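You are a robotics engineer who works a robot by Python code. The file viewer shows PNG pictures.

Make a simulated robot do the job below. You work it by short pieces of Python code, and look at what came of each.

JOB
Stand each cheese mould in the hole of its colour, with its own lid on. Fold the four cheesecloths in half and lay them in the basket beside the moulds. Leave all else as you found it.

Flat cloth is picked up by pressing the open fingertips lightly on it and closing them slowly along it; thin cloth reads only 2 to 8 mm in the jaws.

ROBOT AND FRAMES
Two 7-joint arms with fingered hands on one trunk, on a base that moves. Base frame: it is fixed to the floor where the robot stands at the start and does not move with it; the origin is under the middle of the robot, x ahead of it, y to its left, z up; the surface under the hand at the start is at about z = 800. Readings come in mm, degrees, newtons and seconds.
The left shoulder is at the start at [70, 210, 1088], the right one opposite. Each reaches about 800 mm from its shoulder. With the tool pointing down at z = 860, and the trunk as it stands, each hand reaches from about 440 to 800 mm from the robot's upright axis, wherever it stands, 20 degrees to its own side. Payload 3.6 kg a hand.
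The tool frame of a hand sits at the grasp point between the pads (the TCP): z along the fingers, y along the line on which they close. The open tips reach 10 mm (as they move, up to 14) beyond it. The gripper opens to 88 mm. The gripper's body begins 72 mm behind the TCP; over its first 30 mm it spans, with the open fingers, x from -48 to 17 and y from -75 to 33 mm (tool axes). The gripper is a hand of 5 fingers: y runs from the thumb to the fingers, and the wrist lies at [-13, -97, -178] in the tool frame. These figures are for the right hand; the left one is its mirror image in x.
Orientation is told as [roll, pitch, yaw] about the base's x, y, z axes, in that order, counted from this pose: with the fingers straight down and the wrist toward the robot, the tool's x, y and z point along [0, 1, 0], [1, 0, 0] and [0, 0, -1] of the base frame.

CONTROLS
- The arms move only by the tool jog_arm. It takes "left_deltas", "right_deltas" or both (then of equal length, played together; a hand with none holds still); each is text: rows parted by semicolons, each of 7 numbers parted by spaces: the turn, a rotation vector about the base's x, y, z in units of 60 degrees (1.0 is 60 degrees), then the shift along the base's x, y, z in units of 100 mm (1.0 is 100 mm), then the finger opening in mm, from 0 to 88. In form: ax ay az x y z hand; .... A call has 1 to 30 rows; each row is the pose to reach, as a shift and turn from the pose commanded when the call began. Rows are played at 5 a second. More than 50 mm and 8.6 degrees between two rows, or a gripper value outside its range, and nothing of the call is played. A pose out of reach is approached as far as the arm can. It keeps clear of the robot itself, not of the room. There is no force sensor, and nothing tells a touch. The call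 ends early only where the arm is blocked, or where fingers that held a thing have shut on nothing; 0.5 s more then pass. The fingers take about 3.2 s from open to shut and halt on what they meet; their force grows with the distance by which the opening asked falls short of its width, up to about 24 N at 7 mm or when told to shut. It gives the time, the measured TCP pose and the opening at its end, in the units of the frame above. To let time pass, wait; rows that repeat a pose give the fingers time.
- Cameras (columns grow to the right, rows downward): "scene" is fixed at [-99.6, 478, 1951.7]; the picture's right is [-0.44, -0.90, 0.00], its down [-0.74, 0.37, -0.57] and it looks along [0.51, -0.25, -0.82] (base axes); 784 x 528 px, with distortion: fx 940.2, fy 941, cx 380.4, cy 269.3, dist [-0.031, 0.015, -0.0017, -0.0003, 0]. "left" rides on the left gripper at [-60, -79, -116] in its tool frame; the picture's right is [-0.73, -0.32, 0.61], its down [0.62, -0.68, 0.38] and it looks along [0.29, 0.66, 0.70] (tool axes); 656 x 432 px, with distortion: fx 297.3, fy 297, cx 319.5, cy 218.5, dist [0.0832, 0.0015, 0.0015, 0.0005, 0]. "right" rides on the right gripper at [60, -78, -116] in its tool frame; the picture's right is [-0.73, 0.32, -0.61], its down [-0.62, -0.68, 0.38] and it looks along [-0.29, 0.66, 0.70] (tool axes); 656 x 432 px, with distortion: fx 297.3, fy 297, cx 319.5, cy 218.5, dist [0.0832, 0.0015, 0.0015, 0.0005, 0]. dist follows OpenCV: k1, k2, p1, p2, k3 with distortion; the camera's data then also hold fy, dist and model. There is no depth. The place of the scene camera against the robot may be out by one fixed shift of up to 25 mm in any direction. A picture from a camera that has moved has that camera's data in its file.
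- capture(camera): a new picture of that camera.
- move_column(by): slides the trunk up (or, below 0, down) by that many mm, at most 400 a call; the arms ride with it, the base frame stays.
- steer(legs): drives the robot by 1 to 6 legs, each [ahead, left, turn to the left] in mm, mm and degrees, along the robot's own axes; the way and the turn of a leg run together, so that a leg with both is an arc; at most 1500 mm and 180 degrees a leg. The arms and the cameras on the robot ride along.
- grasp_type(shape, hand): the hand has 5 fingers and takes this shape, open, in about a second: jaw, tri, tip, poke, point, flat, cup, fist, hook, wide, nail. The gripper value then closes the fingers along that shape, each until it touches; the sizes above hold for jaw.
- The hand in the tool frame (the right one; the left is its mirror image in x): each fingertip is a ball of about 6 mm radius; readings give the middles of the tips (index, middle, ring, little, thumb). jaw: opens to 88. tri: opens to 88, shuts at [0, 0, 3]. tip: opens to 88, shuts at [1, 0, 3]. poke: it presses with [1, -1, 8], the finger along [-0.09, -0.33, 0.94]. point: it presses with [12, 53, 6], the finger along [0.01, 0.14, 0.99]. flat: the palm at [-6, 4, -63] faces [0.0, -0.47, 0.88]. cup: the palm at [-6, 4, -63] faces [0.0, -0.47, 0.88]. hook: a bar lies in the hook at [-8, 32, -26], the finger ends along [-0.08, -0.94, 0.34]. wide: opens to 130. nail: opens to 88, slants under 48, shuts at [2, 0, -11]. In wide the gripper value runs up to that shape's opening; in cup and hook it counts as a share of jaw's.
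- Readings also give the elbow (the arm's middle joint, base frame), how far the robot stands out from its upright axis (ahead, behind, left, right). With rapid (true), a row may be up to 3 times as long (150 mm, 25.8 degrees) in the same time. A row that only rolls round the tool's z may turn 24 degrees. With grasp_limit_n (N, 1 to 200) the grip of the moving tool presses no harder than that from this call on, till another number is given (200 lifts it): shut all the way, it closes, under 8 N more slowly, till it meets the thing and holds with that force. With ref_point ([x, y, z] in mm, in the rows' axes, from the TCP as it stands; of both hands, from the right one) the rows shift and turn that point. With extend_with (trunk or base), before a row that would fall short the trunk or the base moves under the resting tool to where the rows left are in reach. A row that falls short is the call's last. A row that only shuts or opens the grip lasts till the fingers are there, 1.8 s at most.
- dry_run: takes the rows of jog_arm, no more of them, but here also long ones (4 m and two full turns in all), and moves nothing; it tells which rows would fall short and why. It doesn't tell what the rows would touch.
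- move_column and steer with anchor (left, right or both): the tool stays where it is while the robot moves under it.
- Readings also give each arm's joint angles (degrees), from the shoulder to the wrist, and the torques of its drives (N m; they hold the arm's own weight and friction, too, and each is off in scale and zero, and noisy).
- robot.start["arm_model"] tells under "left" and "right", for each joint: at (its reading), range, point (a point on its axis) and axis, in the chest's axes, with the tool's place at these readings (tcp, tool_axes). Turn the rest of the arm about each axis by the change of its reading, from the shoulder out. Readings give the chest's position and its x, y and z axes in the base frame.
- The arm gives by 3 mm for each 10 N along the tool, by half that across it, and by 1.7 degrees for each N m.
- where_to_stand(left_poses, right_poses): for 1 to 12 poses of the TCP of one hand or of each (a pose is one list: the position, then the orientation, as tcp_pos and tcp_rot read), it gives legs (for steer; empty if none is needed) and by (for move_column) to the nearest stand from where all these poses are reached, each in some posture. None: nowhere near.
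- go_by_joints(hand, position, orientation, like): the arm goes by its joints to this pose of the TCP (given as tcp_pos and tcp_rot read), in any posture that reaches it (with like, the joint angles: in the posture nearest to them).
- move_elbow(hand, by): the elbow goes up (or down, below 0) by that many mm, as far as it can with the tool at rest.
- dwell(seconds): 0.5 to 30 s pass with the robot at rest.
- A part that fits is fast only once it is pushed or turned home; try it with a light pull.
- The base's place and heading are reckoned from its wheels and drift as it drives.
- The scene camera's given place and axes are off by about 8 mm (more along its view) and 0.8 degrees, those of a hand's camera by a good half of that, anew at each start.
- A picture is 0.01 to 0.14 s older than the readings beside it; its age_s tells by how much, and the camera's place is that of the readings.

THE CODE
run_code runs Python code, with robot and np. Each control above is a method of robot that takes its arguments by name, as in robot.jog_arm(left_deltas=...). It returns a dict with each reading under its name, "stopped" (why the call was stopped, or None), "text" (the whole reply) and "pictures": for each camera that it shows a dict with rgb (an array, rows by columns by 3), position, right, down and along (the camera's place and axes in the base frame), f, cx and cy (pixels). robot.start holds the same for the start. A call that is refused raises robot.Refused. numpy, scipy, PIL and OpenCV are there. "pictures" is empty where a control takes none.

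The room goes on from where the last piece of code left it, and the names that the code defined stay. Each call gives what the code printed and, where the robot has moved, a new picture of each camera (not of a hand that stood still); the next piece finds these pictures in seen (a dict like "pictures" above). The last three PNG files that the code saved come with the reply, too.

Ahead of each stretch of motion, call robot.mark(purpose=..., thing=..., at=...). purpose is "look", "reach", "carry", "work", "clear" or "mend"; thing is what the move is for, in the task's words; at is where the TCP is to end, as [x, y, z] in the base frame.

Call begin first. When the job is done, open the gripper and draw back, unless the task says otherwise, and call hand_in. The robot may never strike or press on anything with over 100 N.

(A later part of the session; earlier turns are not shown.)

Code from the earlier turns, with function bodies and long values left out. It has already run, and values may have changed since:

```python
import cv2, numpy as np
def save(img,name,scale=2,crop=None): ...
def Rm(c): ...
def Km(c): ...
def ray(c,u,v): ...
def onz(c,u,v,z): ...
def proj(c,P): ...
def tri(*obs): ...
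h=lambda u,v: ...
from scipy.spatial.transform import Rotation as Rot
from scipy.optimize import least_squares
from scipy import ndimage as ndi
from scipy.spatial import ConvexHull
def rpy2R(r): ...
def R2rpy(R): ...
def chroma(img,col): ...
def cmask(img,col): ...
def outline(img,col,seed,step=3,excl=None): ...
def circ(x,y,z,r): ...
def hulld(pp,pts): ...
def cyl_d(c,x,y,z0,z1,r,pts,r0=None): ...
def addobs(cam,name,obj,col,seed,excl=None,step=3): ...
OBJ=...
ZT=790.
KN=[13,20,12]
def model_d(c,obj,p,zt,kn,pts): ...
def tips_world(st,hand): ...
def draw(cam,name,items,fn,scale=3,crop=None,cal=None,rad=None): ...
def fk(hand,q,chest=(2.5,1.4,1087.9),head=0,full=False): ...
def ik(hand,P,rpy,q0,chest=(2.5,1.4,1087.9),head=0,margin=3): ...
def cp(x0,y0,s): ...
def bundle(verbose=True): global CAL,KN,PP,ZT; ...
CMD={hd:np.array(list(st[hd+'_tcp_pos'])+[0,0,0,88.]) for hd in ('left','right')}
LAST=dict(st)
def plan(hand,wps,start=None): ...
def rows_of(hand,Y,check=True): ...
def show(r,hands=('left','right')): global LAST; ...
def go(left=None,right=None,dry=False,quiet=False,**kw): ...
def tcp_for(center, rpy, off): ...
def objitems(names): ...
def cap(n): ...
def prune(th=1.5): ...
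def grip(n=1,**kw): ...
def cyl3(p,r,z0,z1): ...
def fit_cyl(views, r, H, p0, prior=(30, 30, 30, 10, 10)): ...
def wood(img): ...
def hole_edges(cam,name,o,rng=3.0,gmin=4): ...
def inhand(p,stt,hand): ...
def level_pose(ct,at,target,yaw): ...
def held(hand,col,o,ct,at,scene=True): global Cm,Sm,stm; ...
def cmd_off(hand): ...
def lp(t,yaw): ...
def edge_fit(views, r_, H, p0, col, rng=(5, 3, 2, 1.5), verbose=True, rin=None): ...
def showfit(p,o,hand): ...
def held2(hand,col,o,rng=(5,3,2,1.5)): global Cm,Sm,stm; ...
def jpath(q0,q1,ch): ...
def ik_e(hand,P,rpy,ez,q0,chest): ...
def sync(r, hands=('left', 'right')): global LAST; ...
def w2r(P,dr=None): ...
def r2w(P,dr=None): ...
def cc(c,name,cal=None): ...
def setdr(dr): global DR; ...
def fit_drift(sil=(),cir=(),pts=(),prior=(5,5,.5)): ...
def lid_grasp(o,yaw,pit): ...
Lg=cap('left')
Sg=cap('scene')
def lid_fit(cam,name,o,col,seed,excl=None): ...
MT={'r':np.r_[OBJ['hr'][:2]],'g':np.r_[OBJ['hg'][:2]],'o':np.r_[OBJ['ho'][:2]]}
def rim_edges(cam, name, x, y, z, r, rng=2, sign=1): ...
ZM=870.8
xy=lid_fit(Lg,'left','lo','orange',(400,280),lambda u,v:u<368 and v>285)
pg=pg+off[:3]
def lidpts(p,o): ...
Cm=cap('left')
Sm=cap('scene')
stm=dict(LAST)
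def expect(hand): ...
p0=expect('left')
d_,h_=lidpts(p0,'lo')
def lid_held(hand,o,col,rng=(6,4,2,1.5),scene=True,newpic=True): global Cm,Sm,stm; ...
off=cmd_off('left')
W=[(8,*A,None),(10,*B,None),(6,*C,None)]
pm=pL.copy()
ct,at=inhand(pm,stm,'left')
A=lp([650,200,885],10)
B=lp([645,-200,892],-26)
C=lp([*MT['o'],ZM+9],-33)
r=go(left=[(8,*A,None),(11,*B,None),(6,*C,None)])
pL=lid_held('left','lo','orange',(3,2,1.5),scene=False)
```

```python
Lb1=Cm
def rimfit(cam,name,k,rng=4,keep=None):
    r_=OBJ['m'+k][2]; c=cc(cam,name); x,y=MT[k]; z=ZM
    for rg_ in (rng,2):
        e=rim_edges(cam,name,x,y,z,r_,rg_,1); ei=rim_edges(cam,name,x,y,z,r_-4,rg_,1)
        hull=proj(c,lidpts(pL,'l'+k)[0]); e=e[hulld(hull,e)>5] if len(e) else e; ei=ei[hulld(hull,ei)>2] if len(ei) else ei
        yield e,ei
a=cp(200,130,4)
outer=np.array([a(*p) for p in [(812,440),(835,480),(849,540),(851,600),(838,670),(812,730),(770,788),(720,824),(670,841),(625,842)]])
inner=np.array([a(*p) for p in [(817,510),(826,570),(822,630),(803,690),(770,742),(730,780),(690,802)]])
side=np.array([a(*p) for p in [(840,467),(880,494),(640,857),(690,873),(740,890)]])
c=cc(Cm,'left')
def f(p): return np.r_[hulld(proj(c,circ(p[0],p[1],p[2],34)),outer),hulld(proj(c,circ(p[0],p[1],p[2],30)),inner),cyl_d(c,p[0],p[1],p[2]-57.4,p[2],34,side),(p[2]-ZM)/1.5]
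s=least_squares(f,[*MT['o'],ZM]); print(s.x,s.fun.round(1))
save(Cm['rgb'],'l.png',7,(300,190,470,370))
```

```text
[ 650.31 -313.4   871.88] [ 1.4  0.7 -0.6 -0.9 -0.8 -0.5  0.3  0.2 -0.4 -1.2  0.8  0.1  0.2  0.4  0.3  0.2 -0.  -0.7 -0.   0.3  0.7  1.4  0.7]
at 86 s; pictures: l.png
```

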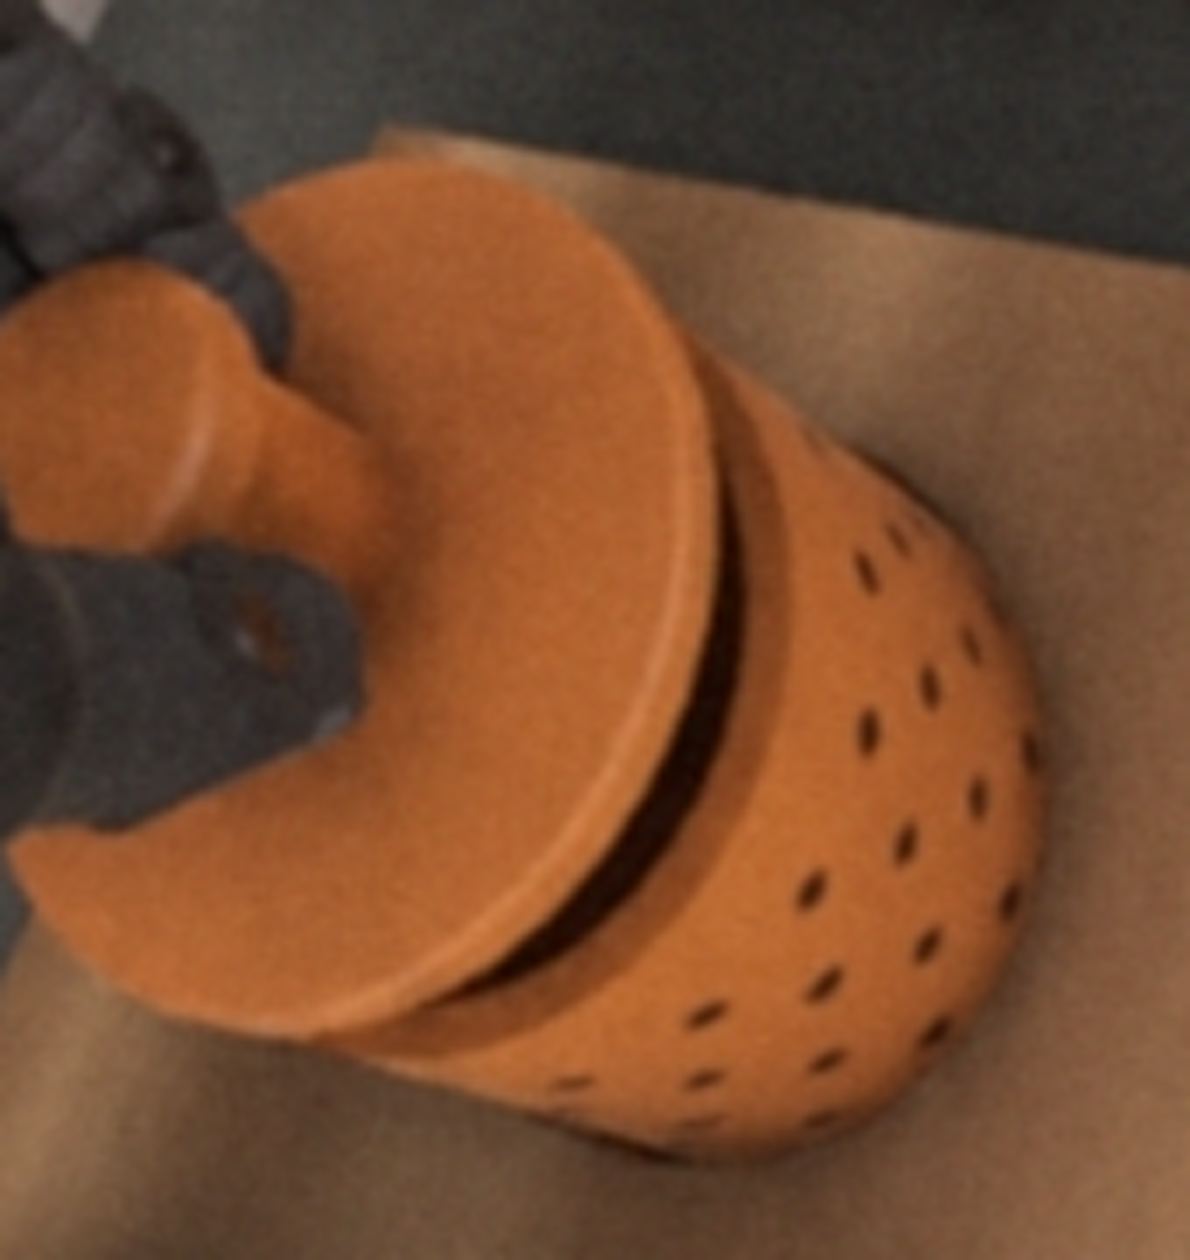

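```python
MT['o']=np.array([650.3,-313.4]); ZM=871.6
P=CMD['left'][:3].copy(); tq0=np.array(LAST['left_joint torques'])
r=go(left=[(2,P+[0,.7,-5],None,None),(4,P+[0,.7,-15],None,None)]); print(r['left_fingertips'],cmd_off('left'),np.array(r['left_joint torques'])-tq0)
Cm=cap('left'); stm=dict(LAST)
d_,h_=lidpts(np.r_[MT['o'],ZM-5,0,0],'lo')
draw(Cm,'left',[(d_,(0,255,255)),(h_,(255,0,255))],'l.png',6,(280,190,470,370))
```

```text
t 87.1 stopped: None base [0.8, -124.2, -0.2] chest [2.5, -129.2, 1088.8]
  left [649.8, -314.9, 890.9] [1.3, -5.0, -32.9] w 13.9 cmd [ 651.2 -313.8  889.5    1.4   -4.9  -33.1   10. ] q [84.0, -16.7, -81.9, 35.2, 61.4, -51.8, 24.3] tq [14.06, -1.77, 3.13, 0.0, -0.15, 0.61, 0.1] elbow [354.0, -34.0, 1063.0]
[[-7.3, 10.3, 2.9], [7.8, 11.3, 3.1], [21.6, -4.3, -54.8], [31.4, -4.6, -60.4], [0.3, -16.2, 1.9]] [ 1.41  1.1  -1.44  0.05  0.13 -0.15] [-0.13 -0.94 -0.03 -0.43  0.    0.04  0.02]
at 87 s; pictures: scene, left, l.png
```

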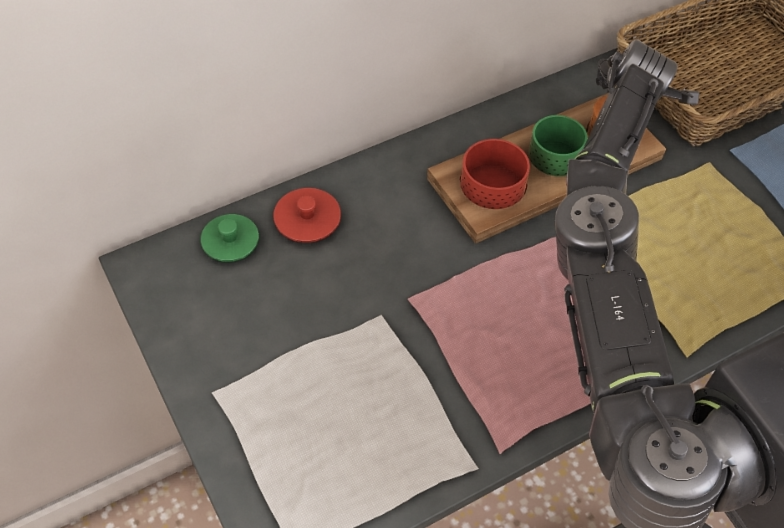

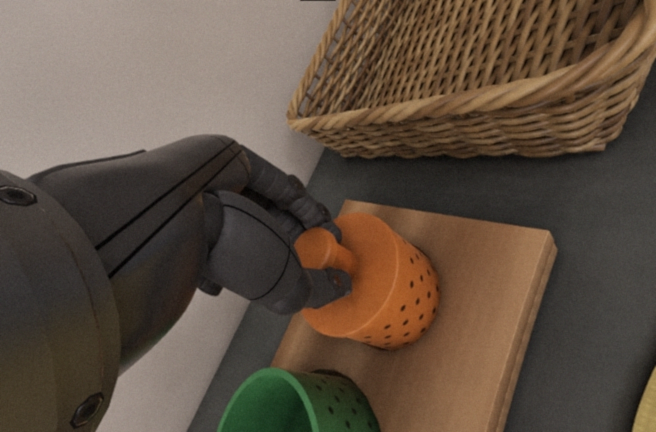

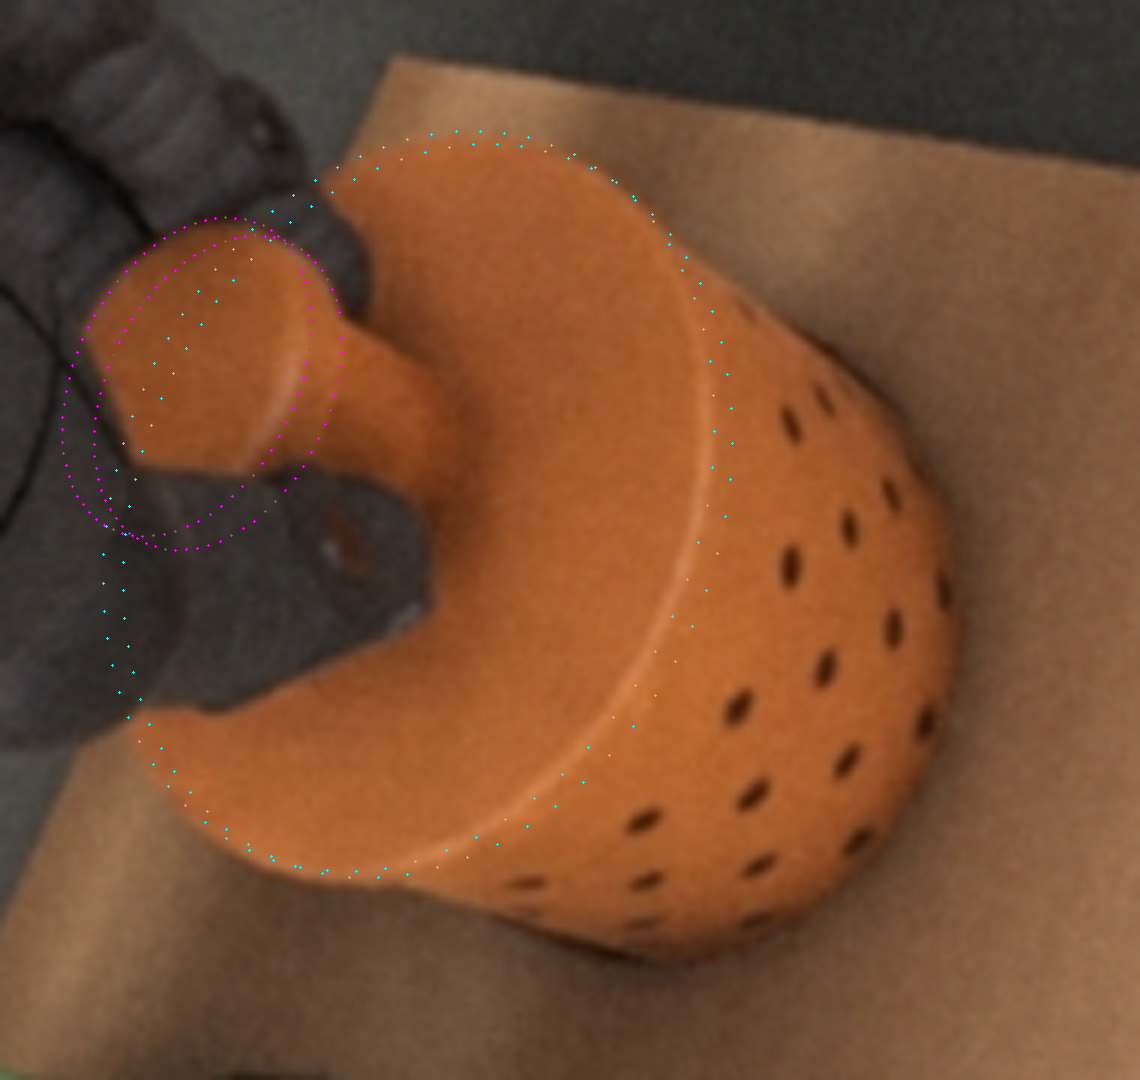

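```python
robot.mark(purpose='work',thing='orange lid',at=[float(v) for v in CMD['left'][:3]-[0,0,3]])
r=go(left=[(2,CMD['left'][:3]+[0,0,-3],None,None)]); print(r['left_fingertips'],cmd_off('left'),np.array(r['left_joint torques'])-tq0)
Cm=cap('left'); stm=dict(LAST)
draw(Cm,'left',[(d_,(0,255,255)),(h_,(255,0,255))],'l.png',6,(280,190,470,370))
```

```text
t 87.7 stopped: None base [0.8, -124.2, -0.2] chest [1.8, -129.1, 1088.8]
  left [650.0, -314.9, 890.2] [1.2, -5.1, -32.8] w 14.3 cmd [ 651.2 -313.8  886.5    1.4   -4.9  -33.1   10. ] q [83.8, -16.9, -81.8, 34.6, 61.4, -51.5, 24.0] tq [11.98, -1.83, 2.55, -0.24, 0.05, 0.24, 0.01] elbow [354.0, -35.0, 1062.0]
[[-6.8, 10.0, 2.7], [7.8, 11.3, 3.1], [21.6, -4.3, -54.8], [31.4, -4.6, -60.4], [0.3, -16.2, 1.9]] [ 1.21  1.1  -3.74  0.15  0.23 -0.25] [-2.21 -1.   -0.61 -0.67  0.2  -0.33 -0.07]
at 88 s; pictures: scene, l.png
```

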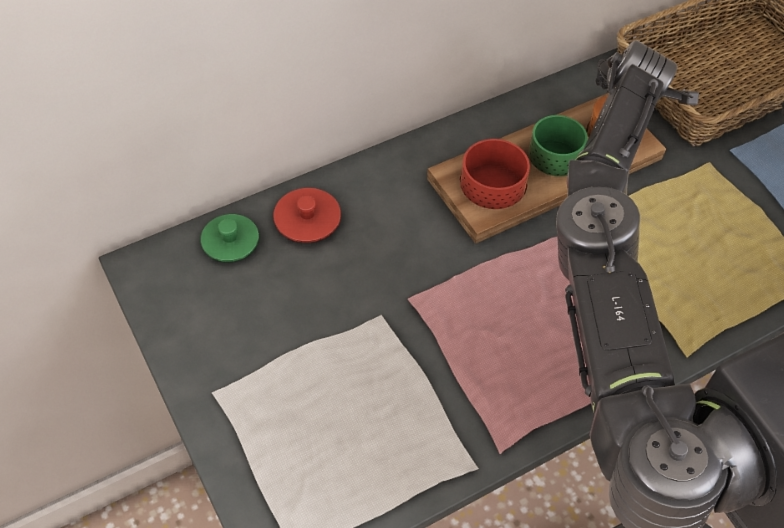

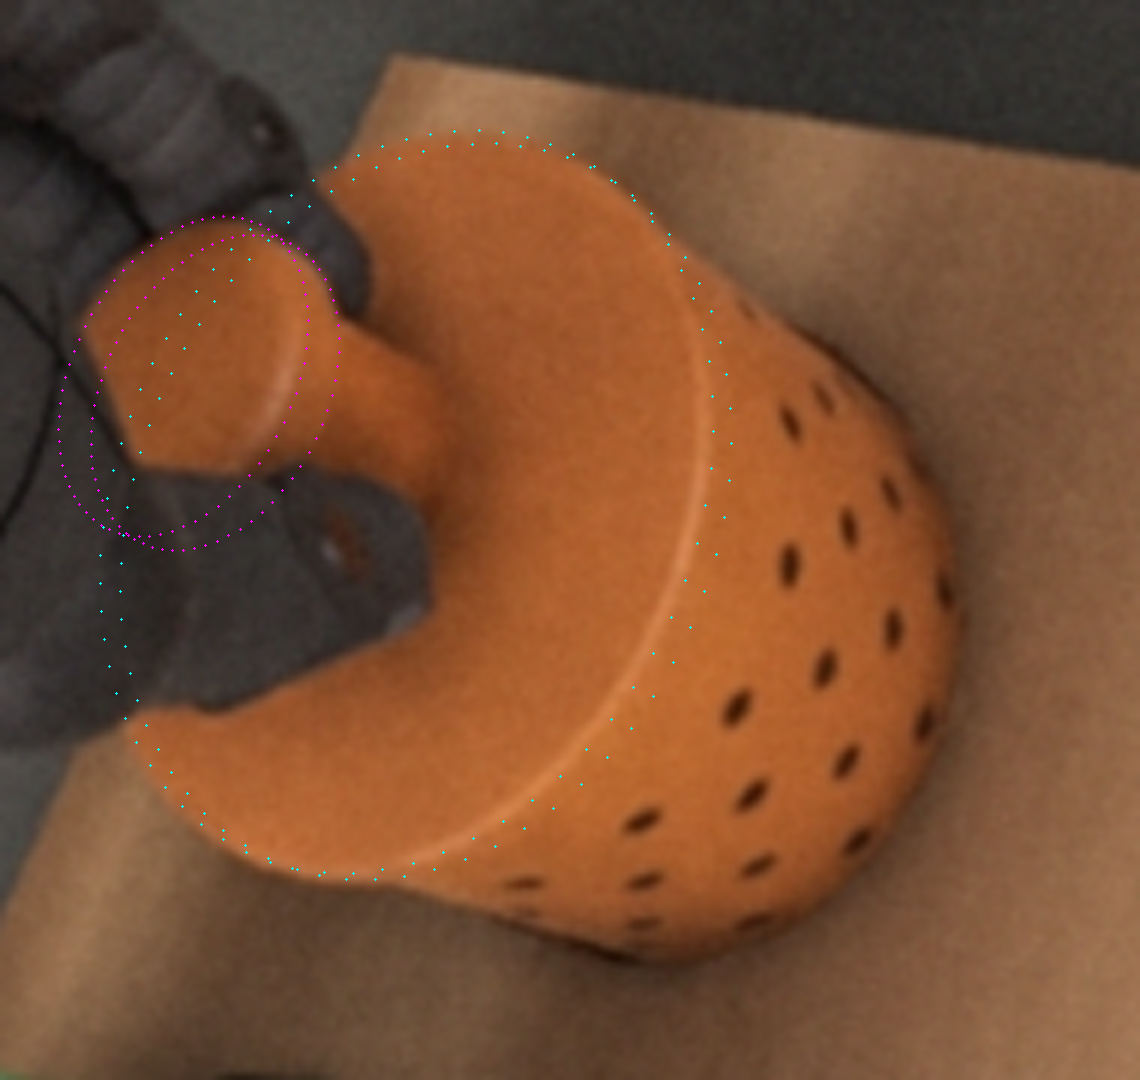

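```python
P=CMD['left'][:3].copy()+[0,0,3]
robot.mark(purpose='clear',thing='orange lid',at=[float(P[0]-3),float(P[1]+5),925.])
r=go(left=[(2,P,None,26),(3,P,None,44)],quiet=True)
pg,rg=lid_grasp('lg',18,-6); off=np.array([1.4,1.2,-1.1,0,0,0])
W=[(4,P+[-3,5,36],None,46),(9,[675,20,915],[0,-6,-5],48),(9,pg+[-1,-1,36],rg,48)]
robot.mark(purpose='reach',thing='green lid',at=[float(v) for v in pg])
r=go(left=W)
Lg=cap('left'); Sg=cap('scene')
draw(Lg,'left',objitems(['lr','lg']),'l.png',4,(200,100,500,380))
d_,h_=lidpts(np.r_[MT['o'],ZM-5,0,0],'lo')
draw(Sg,'scene',[(d_,(0,255,255)),(h_,(255,0,255))],'s.png',10,(540,70,680,190))
xy=lid_fit(Lg,'left','lg','green',(410,280),lambda u,v:u<368 and v>285)
```

```text
t 95.4 stopped: None base [0.8, -124.2, -0.2] chest [2.4, -127.3, 1088.5]
  left [729.3, 303.3, 864.7] [-0.4, -6.0, 18.0] w 45.9 cmd [730.3 304.7 863.1   0.   -6.   18.   48. ] q [80.9, 40.0, -80.9, 41.1, 65.7, -46.5, 26.4] tq [14.8, 0.22, 3.59, -0.15, -0.18, 0.53, 0.11] elbow [322.0, 257.0, 1053.0]
lg [732.6  305.53] model [731.58 305.81] 129 138
at 95 s; pictures: scene, left, l.png, s.png
```

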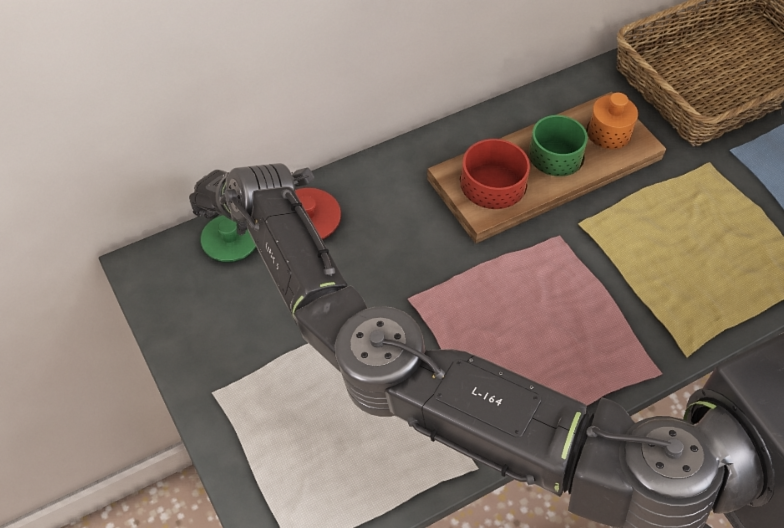

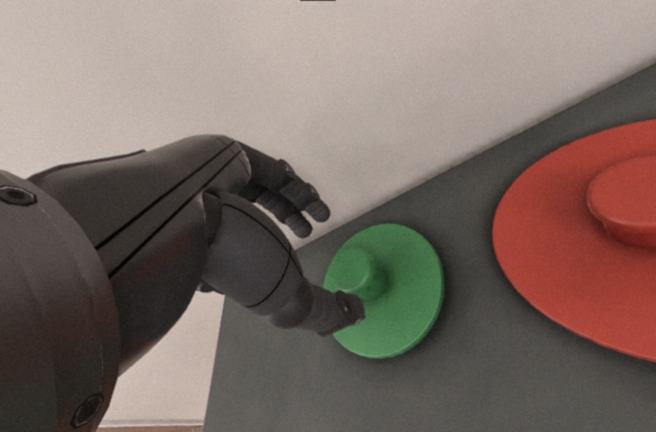

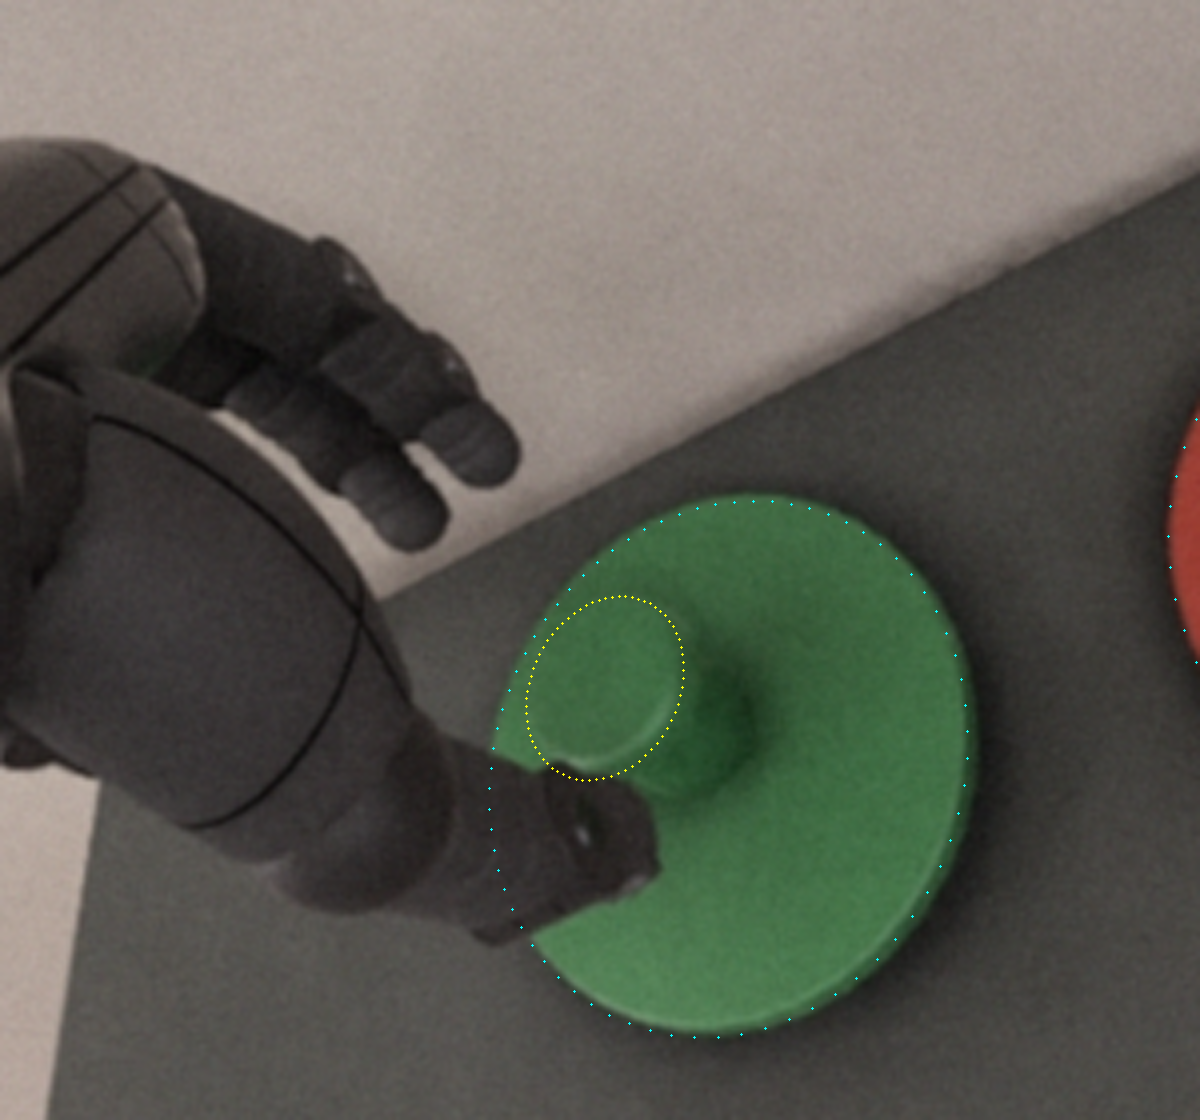

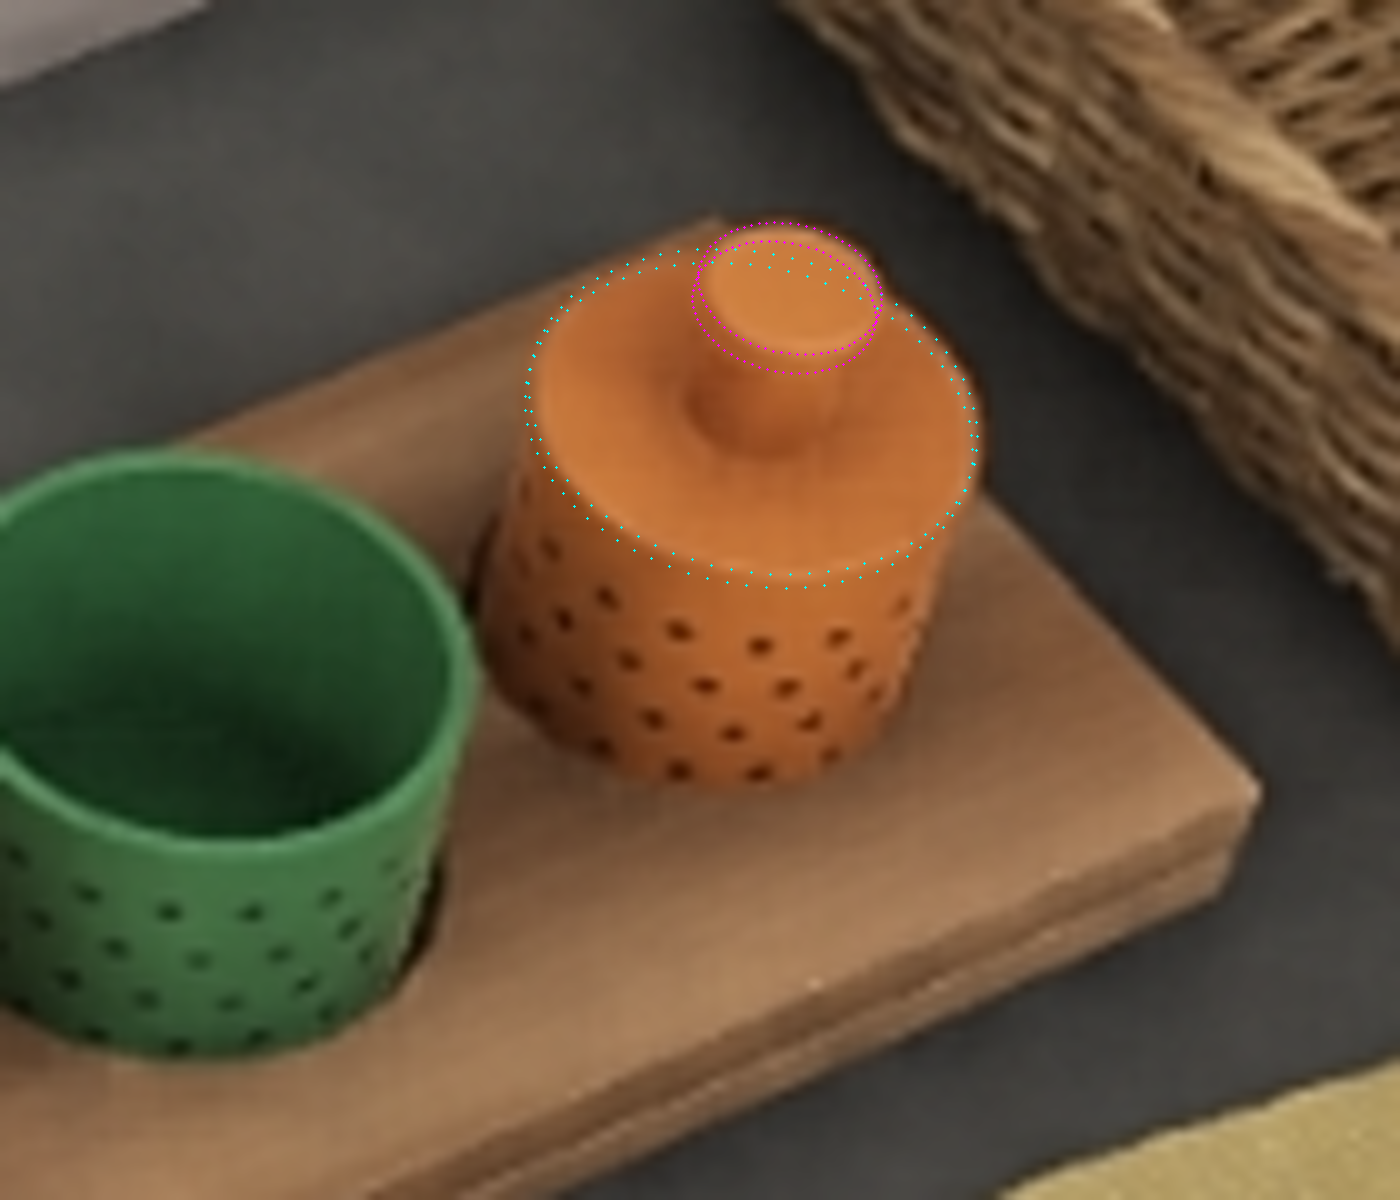

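```python
OBJ['lg'][:2]=xy; off=cmd_off('left')
pg,rg=lid_grasp('lg',18,-6); pg=pg+off[:3]
r=go(left=[(5,pg,None,44)],quiet=True)
r=grip(left=10,grasp_limit_n=12); print(r['left_fingertips'])
ct,at=inhand(np.r_[xy,ZT,0,0],LAST,'left')
robot.mark(purpose='carry',thing='green lid',at=[float(MT['g'][0]),float(MT['g'][1]),891.])
r=go(left=[(5,pg+[-6,-10,50],None,None)]); print(r['left_fingertips'])
pL=lid_held('left','lg','green')
```

```text
t 98.3 stopped: None base [0.8, -124.2, -0.2] chest [2.5, -127.2, 1088.5]
  left [732.2, 305.8, 826.7] [-0.4, -6.0, 18.0] w 16.7 cmd [733.3 306.8 825.5   0.   -6.   18.   10. ] q [77.1, 36.5, -79.5, 34.0, 66.9, -41.8, 22.9] tq [14.6, 1.54, 3.06, -0.25, -0.04, 0.56, 0.07] elbow [329.0, 241.0, 1035.0]
[[-6.3, 12.3, 3.6], [6.7, 12.4, 2.6], [20.2, -6.0, -50.6], [29.6, -7.0, -56.7], [-0.2, -15.6, 2.5]]
t 99.9 stopped: None base [0.8, -124.2, -0.2] chest [2.5, -127.2, 1088.5]
  left [726.0, 295.1, 877.1] [-0.4, -6.0, 18.0] w 16.7 cmd [727.3 296.8 875.5   0.   -6.   18.   10. ] q [81.2, 41.7, -79.5, 46.0, 62.8, -49.3, 29.5] tq [14.85, 0.15, 4.19, -0.28, -0.1, 0.59, 0.04] elbow [317.0, 265.0, 1056.0]
[[-6.3, 12.3, 3.6], [7.2, 10.9, 3.1], [20.9, -4.5, -54.5], [30.4, -4.4, -59.3], [-0.2, -15.6, 2.5]]
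expected [726.4  294.83 852.84  -0.     0.  ] 
lid fit [726.96 294.93 852.08  -0.98  -2.21] inliers 127 133 [91, 37]
at 100 s; pictures: scene, left, l.png, s.png
```

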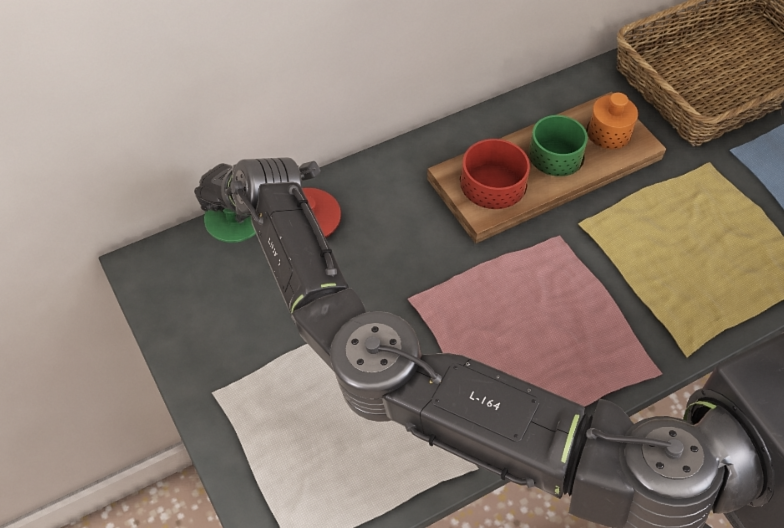

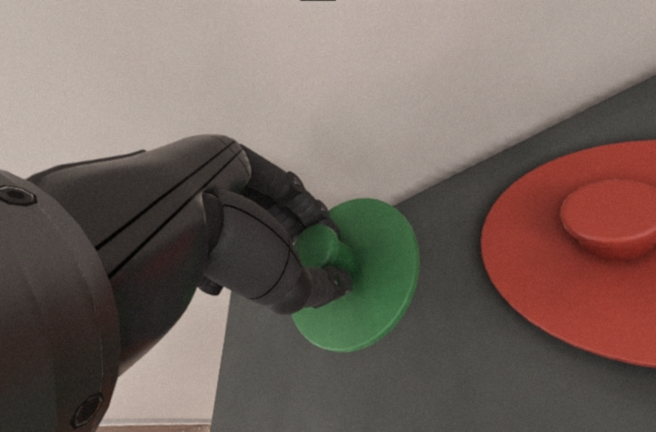

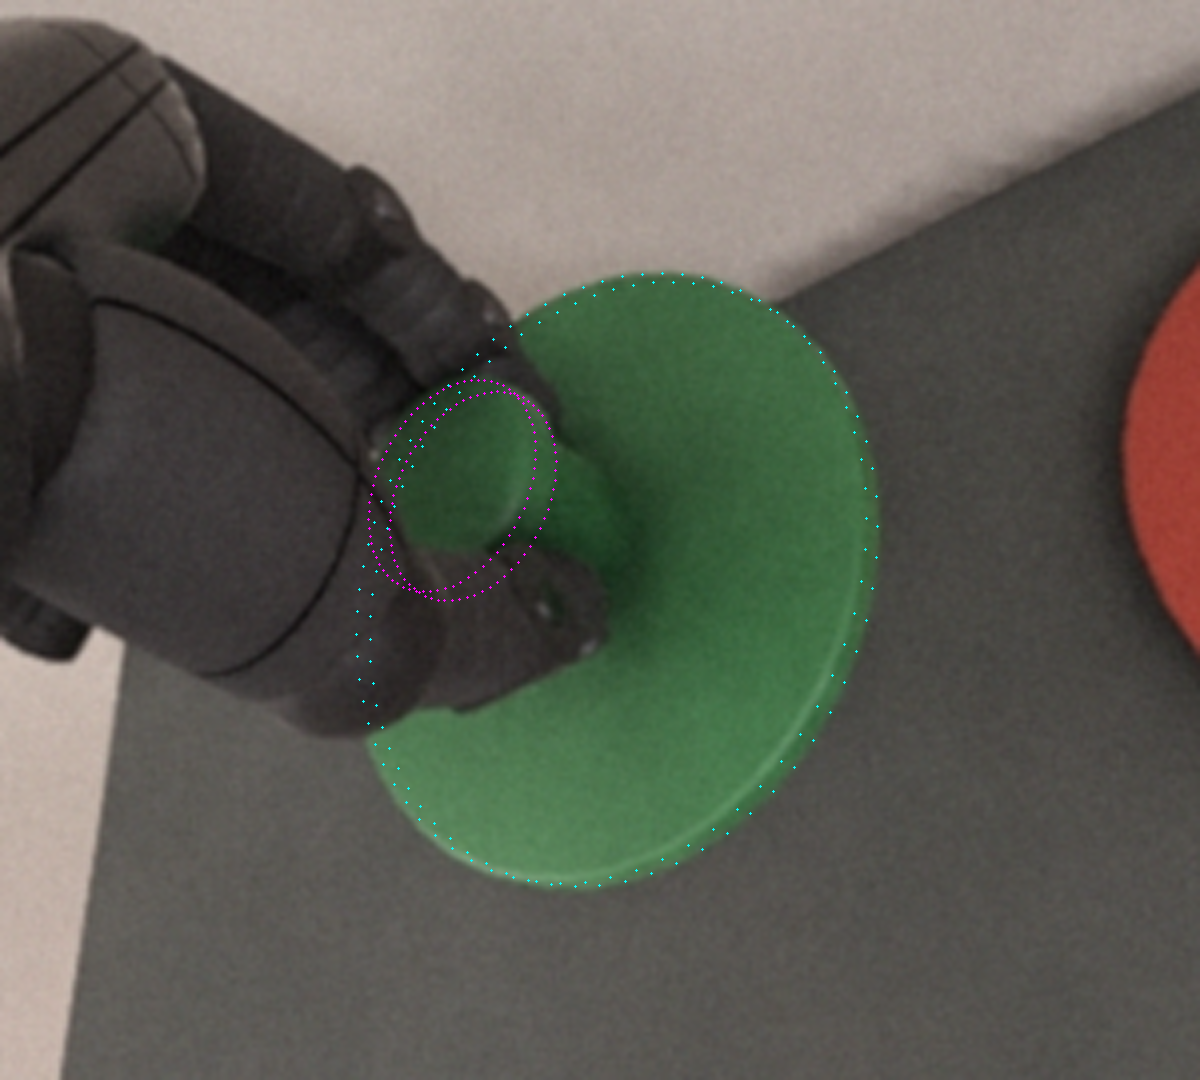

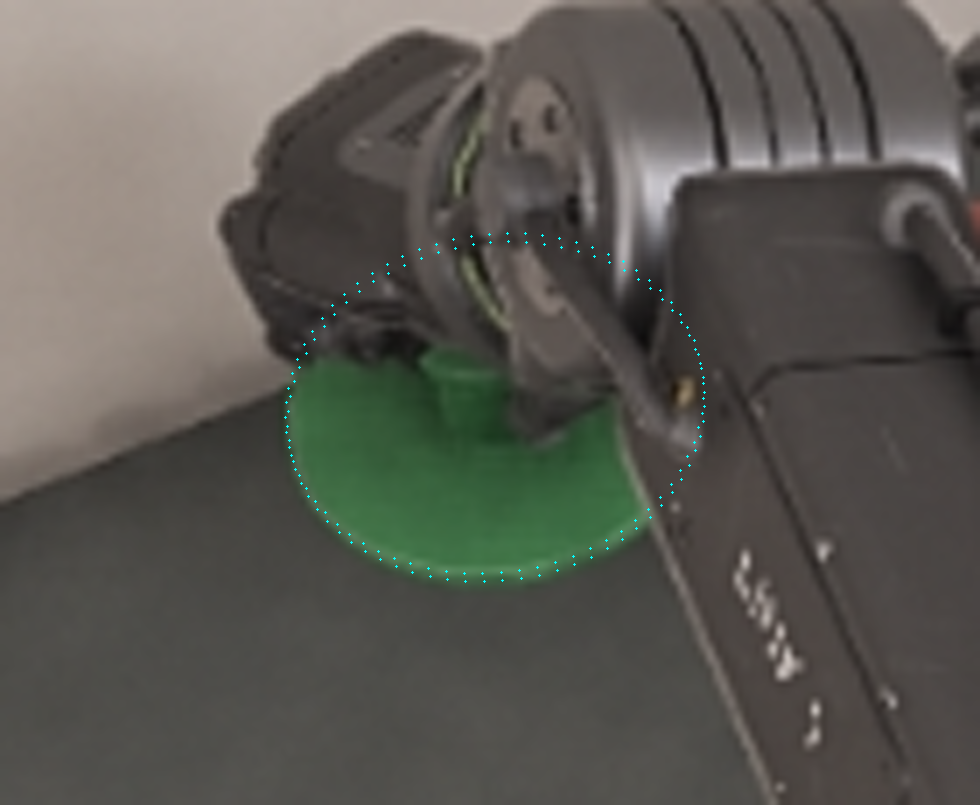

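```python
pm=pL.copy(); pm[3:]*=0.8; ct,at=inhand(pm,stm,'left'); off=cmd_off('left')
MT['g']=MT['g']+[0.2,0.8]
A=lp([690,110,887],3); B=lp([652,-150,892],-20); C=lp([*MT['g'],ZM+8],-25)
r=go(left=[(7,*A,None),(8,*B,None),(5,*C,None)]); print(r['left_fingertips'])
pL=lid_held('left','lg','green',(3,2,1.5),scene=False); print(MT['g'])
```

```text
t 104.9 stopped: None base [0.8, -124.2, -0.2] chest [2.5, -128.7, 1087.9]
  left [647.4, -209.4, 904.0] [1.2, -4.6, -24.8] w 15.3 cmd [ 648.7 -207.5  903.1    1.3   -4.6  -25.    10. ] q [85.7, 6.1, -85.3, 66.4, 56.8, -59.6, 42.3] tq [14.68, -0.54, 5.35, -0.05, -0.34, 0.52, 0.1] elbow [378.0, 85.0, 1067.0]
[[-7.8, 12.8, 3.3], [7.1, 13.0, 3.4], [21.5, -3.8, -54.9], [30.4, -4.4, -59.3], [-0.2, -15.6, 2.5]]
expected [ 647.73 -209.29  878.96    0.26   -0.16] 
lid fit [ 647.89 -209.45  879.99    0.43   -0.65] inliers 96 107 [102]
[ 647.68 -209.24]
at 105 s; pictures: scene, left, l.png, s.png
```

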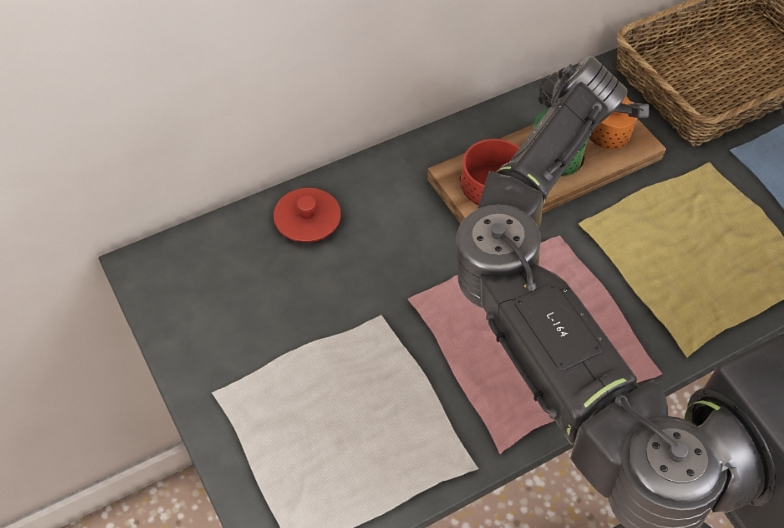

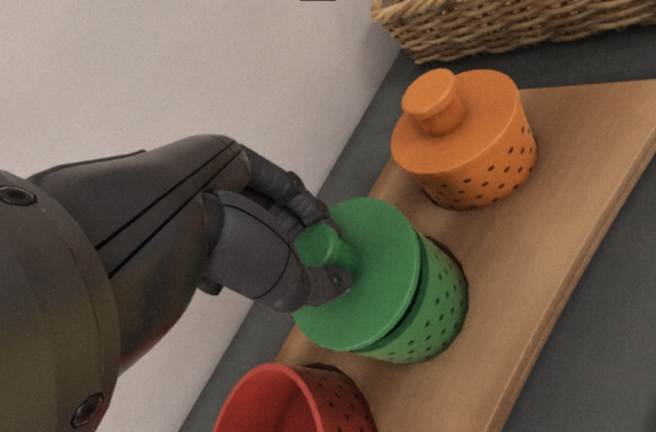

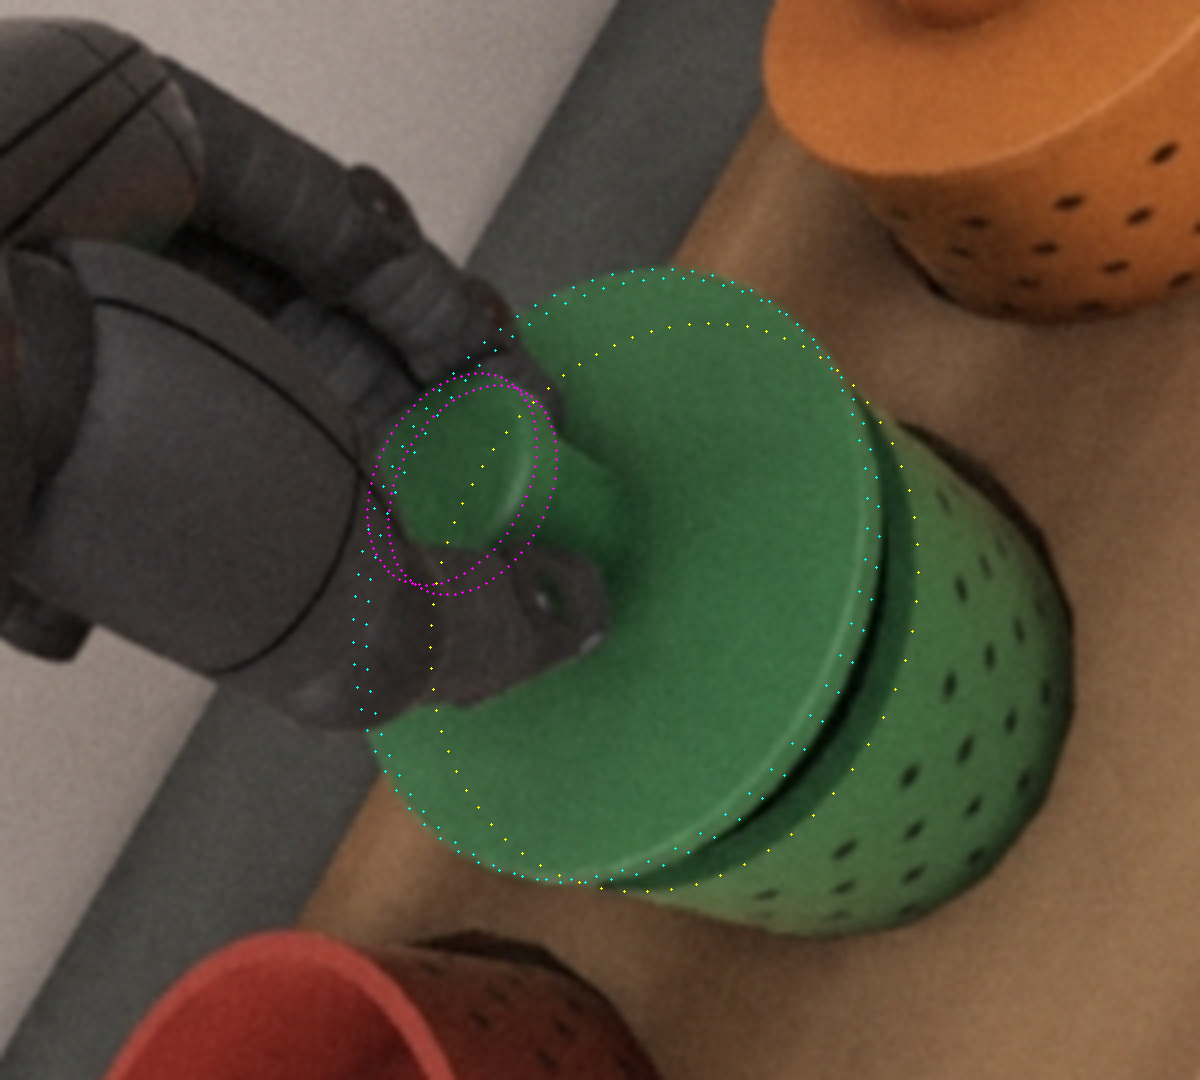

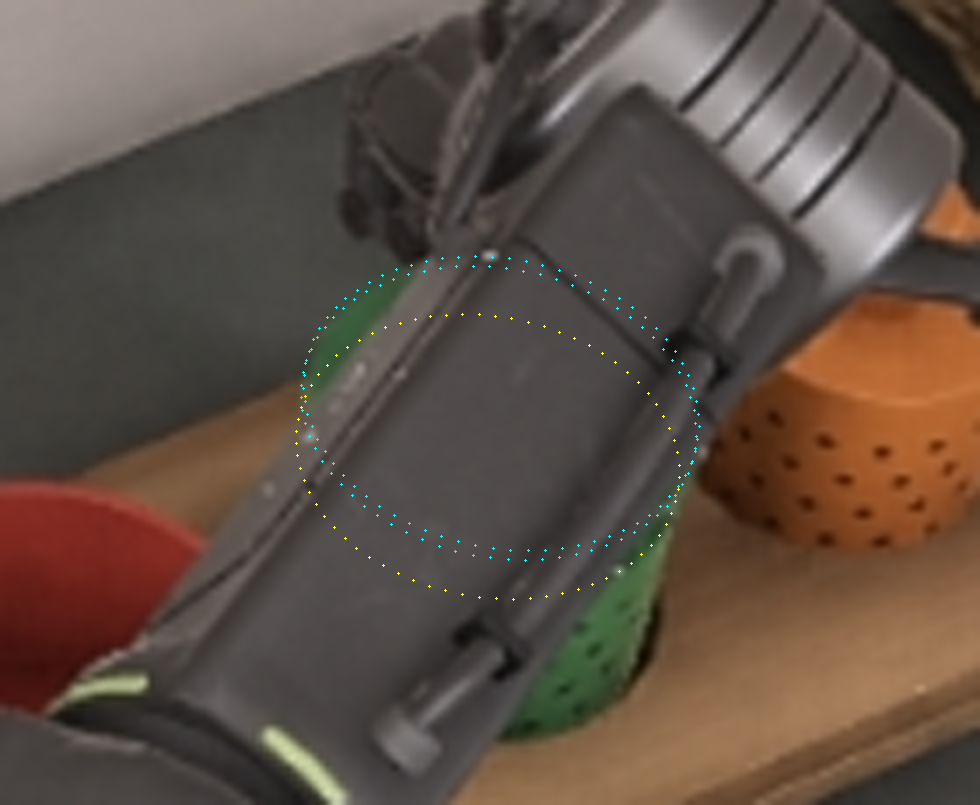

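```python
P=CMD['left'][:3].copy(); tq0=np.array(LAST['left_joint torques'])
r=go(left=[(2,P+[.2,.6,-4.5],None,None),(5,np.r_[P[:2]+[.2,.6],886.8],None,None)]); print(r['left_fingertips'],cmd_off('left'),np.array(r['left_joint torques'])-tq0)
Cm=cap('left'); stm=dict(LAST)
d_,h_=lidpts(np.r_[MT['g'],ZM-5,0,0],'lg')
draw(Cm,'left',[(d_,(0,255,255)),(h_,(255,0,255))],'l.png',6,(280,180,490,380))
```

```text
t 106.7 stopped: None base [0.8, -124.2, -0.2] chest [1.9, -128.6, 1088.9]
  left [647.4, -208.4, 890.0] [1.2, -4.7, -24.8] w 15.6 cmd [ 648.9 -206.9  886.8    1.3   -4.6  -25.    10. ] q [85.0, 6.2, -87.2, 66.2, 56.4, -57.7, 43.2] tq [12.5, -1.35, 4.08, -0.75, 0.02, 0.2, 0.0] elbow [377.0, 86.0, 1063.0]
[[-7.8, 12.8, 3.3], [7.1, 13.0, 3.4], [21.5, -3.8, -54.9], [30.4, -4.4, -59.3], [-0.2, -15.6, 2.5]] [ 1.5   1.5  -3.2   0.09  0.14 -0.24] [-2.18 -0.81 -1.27 -0.7   0.36 -0.32 -0.1 ]
at 107 s; pictures: scene, left, l.png
```

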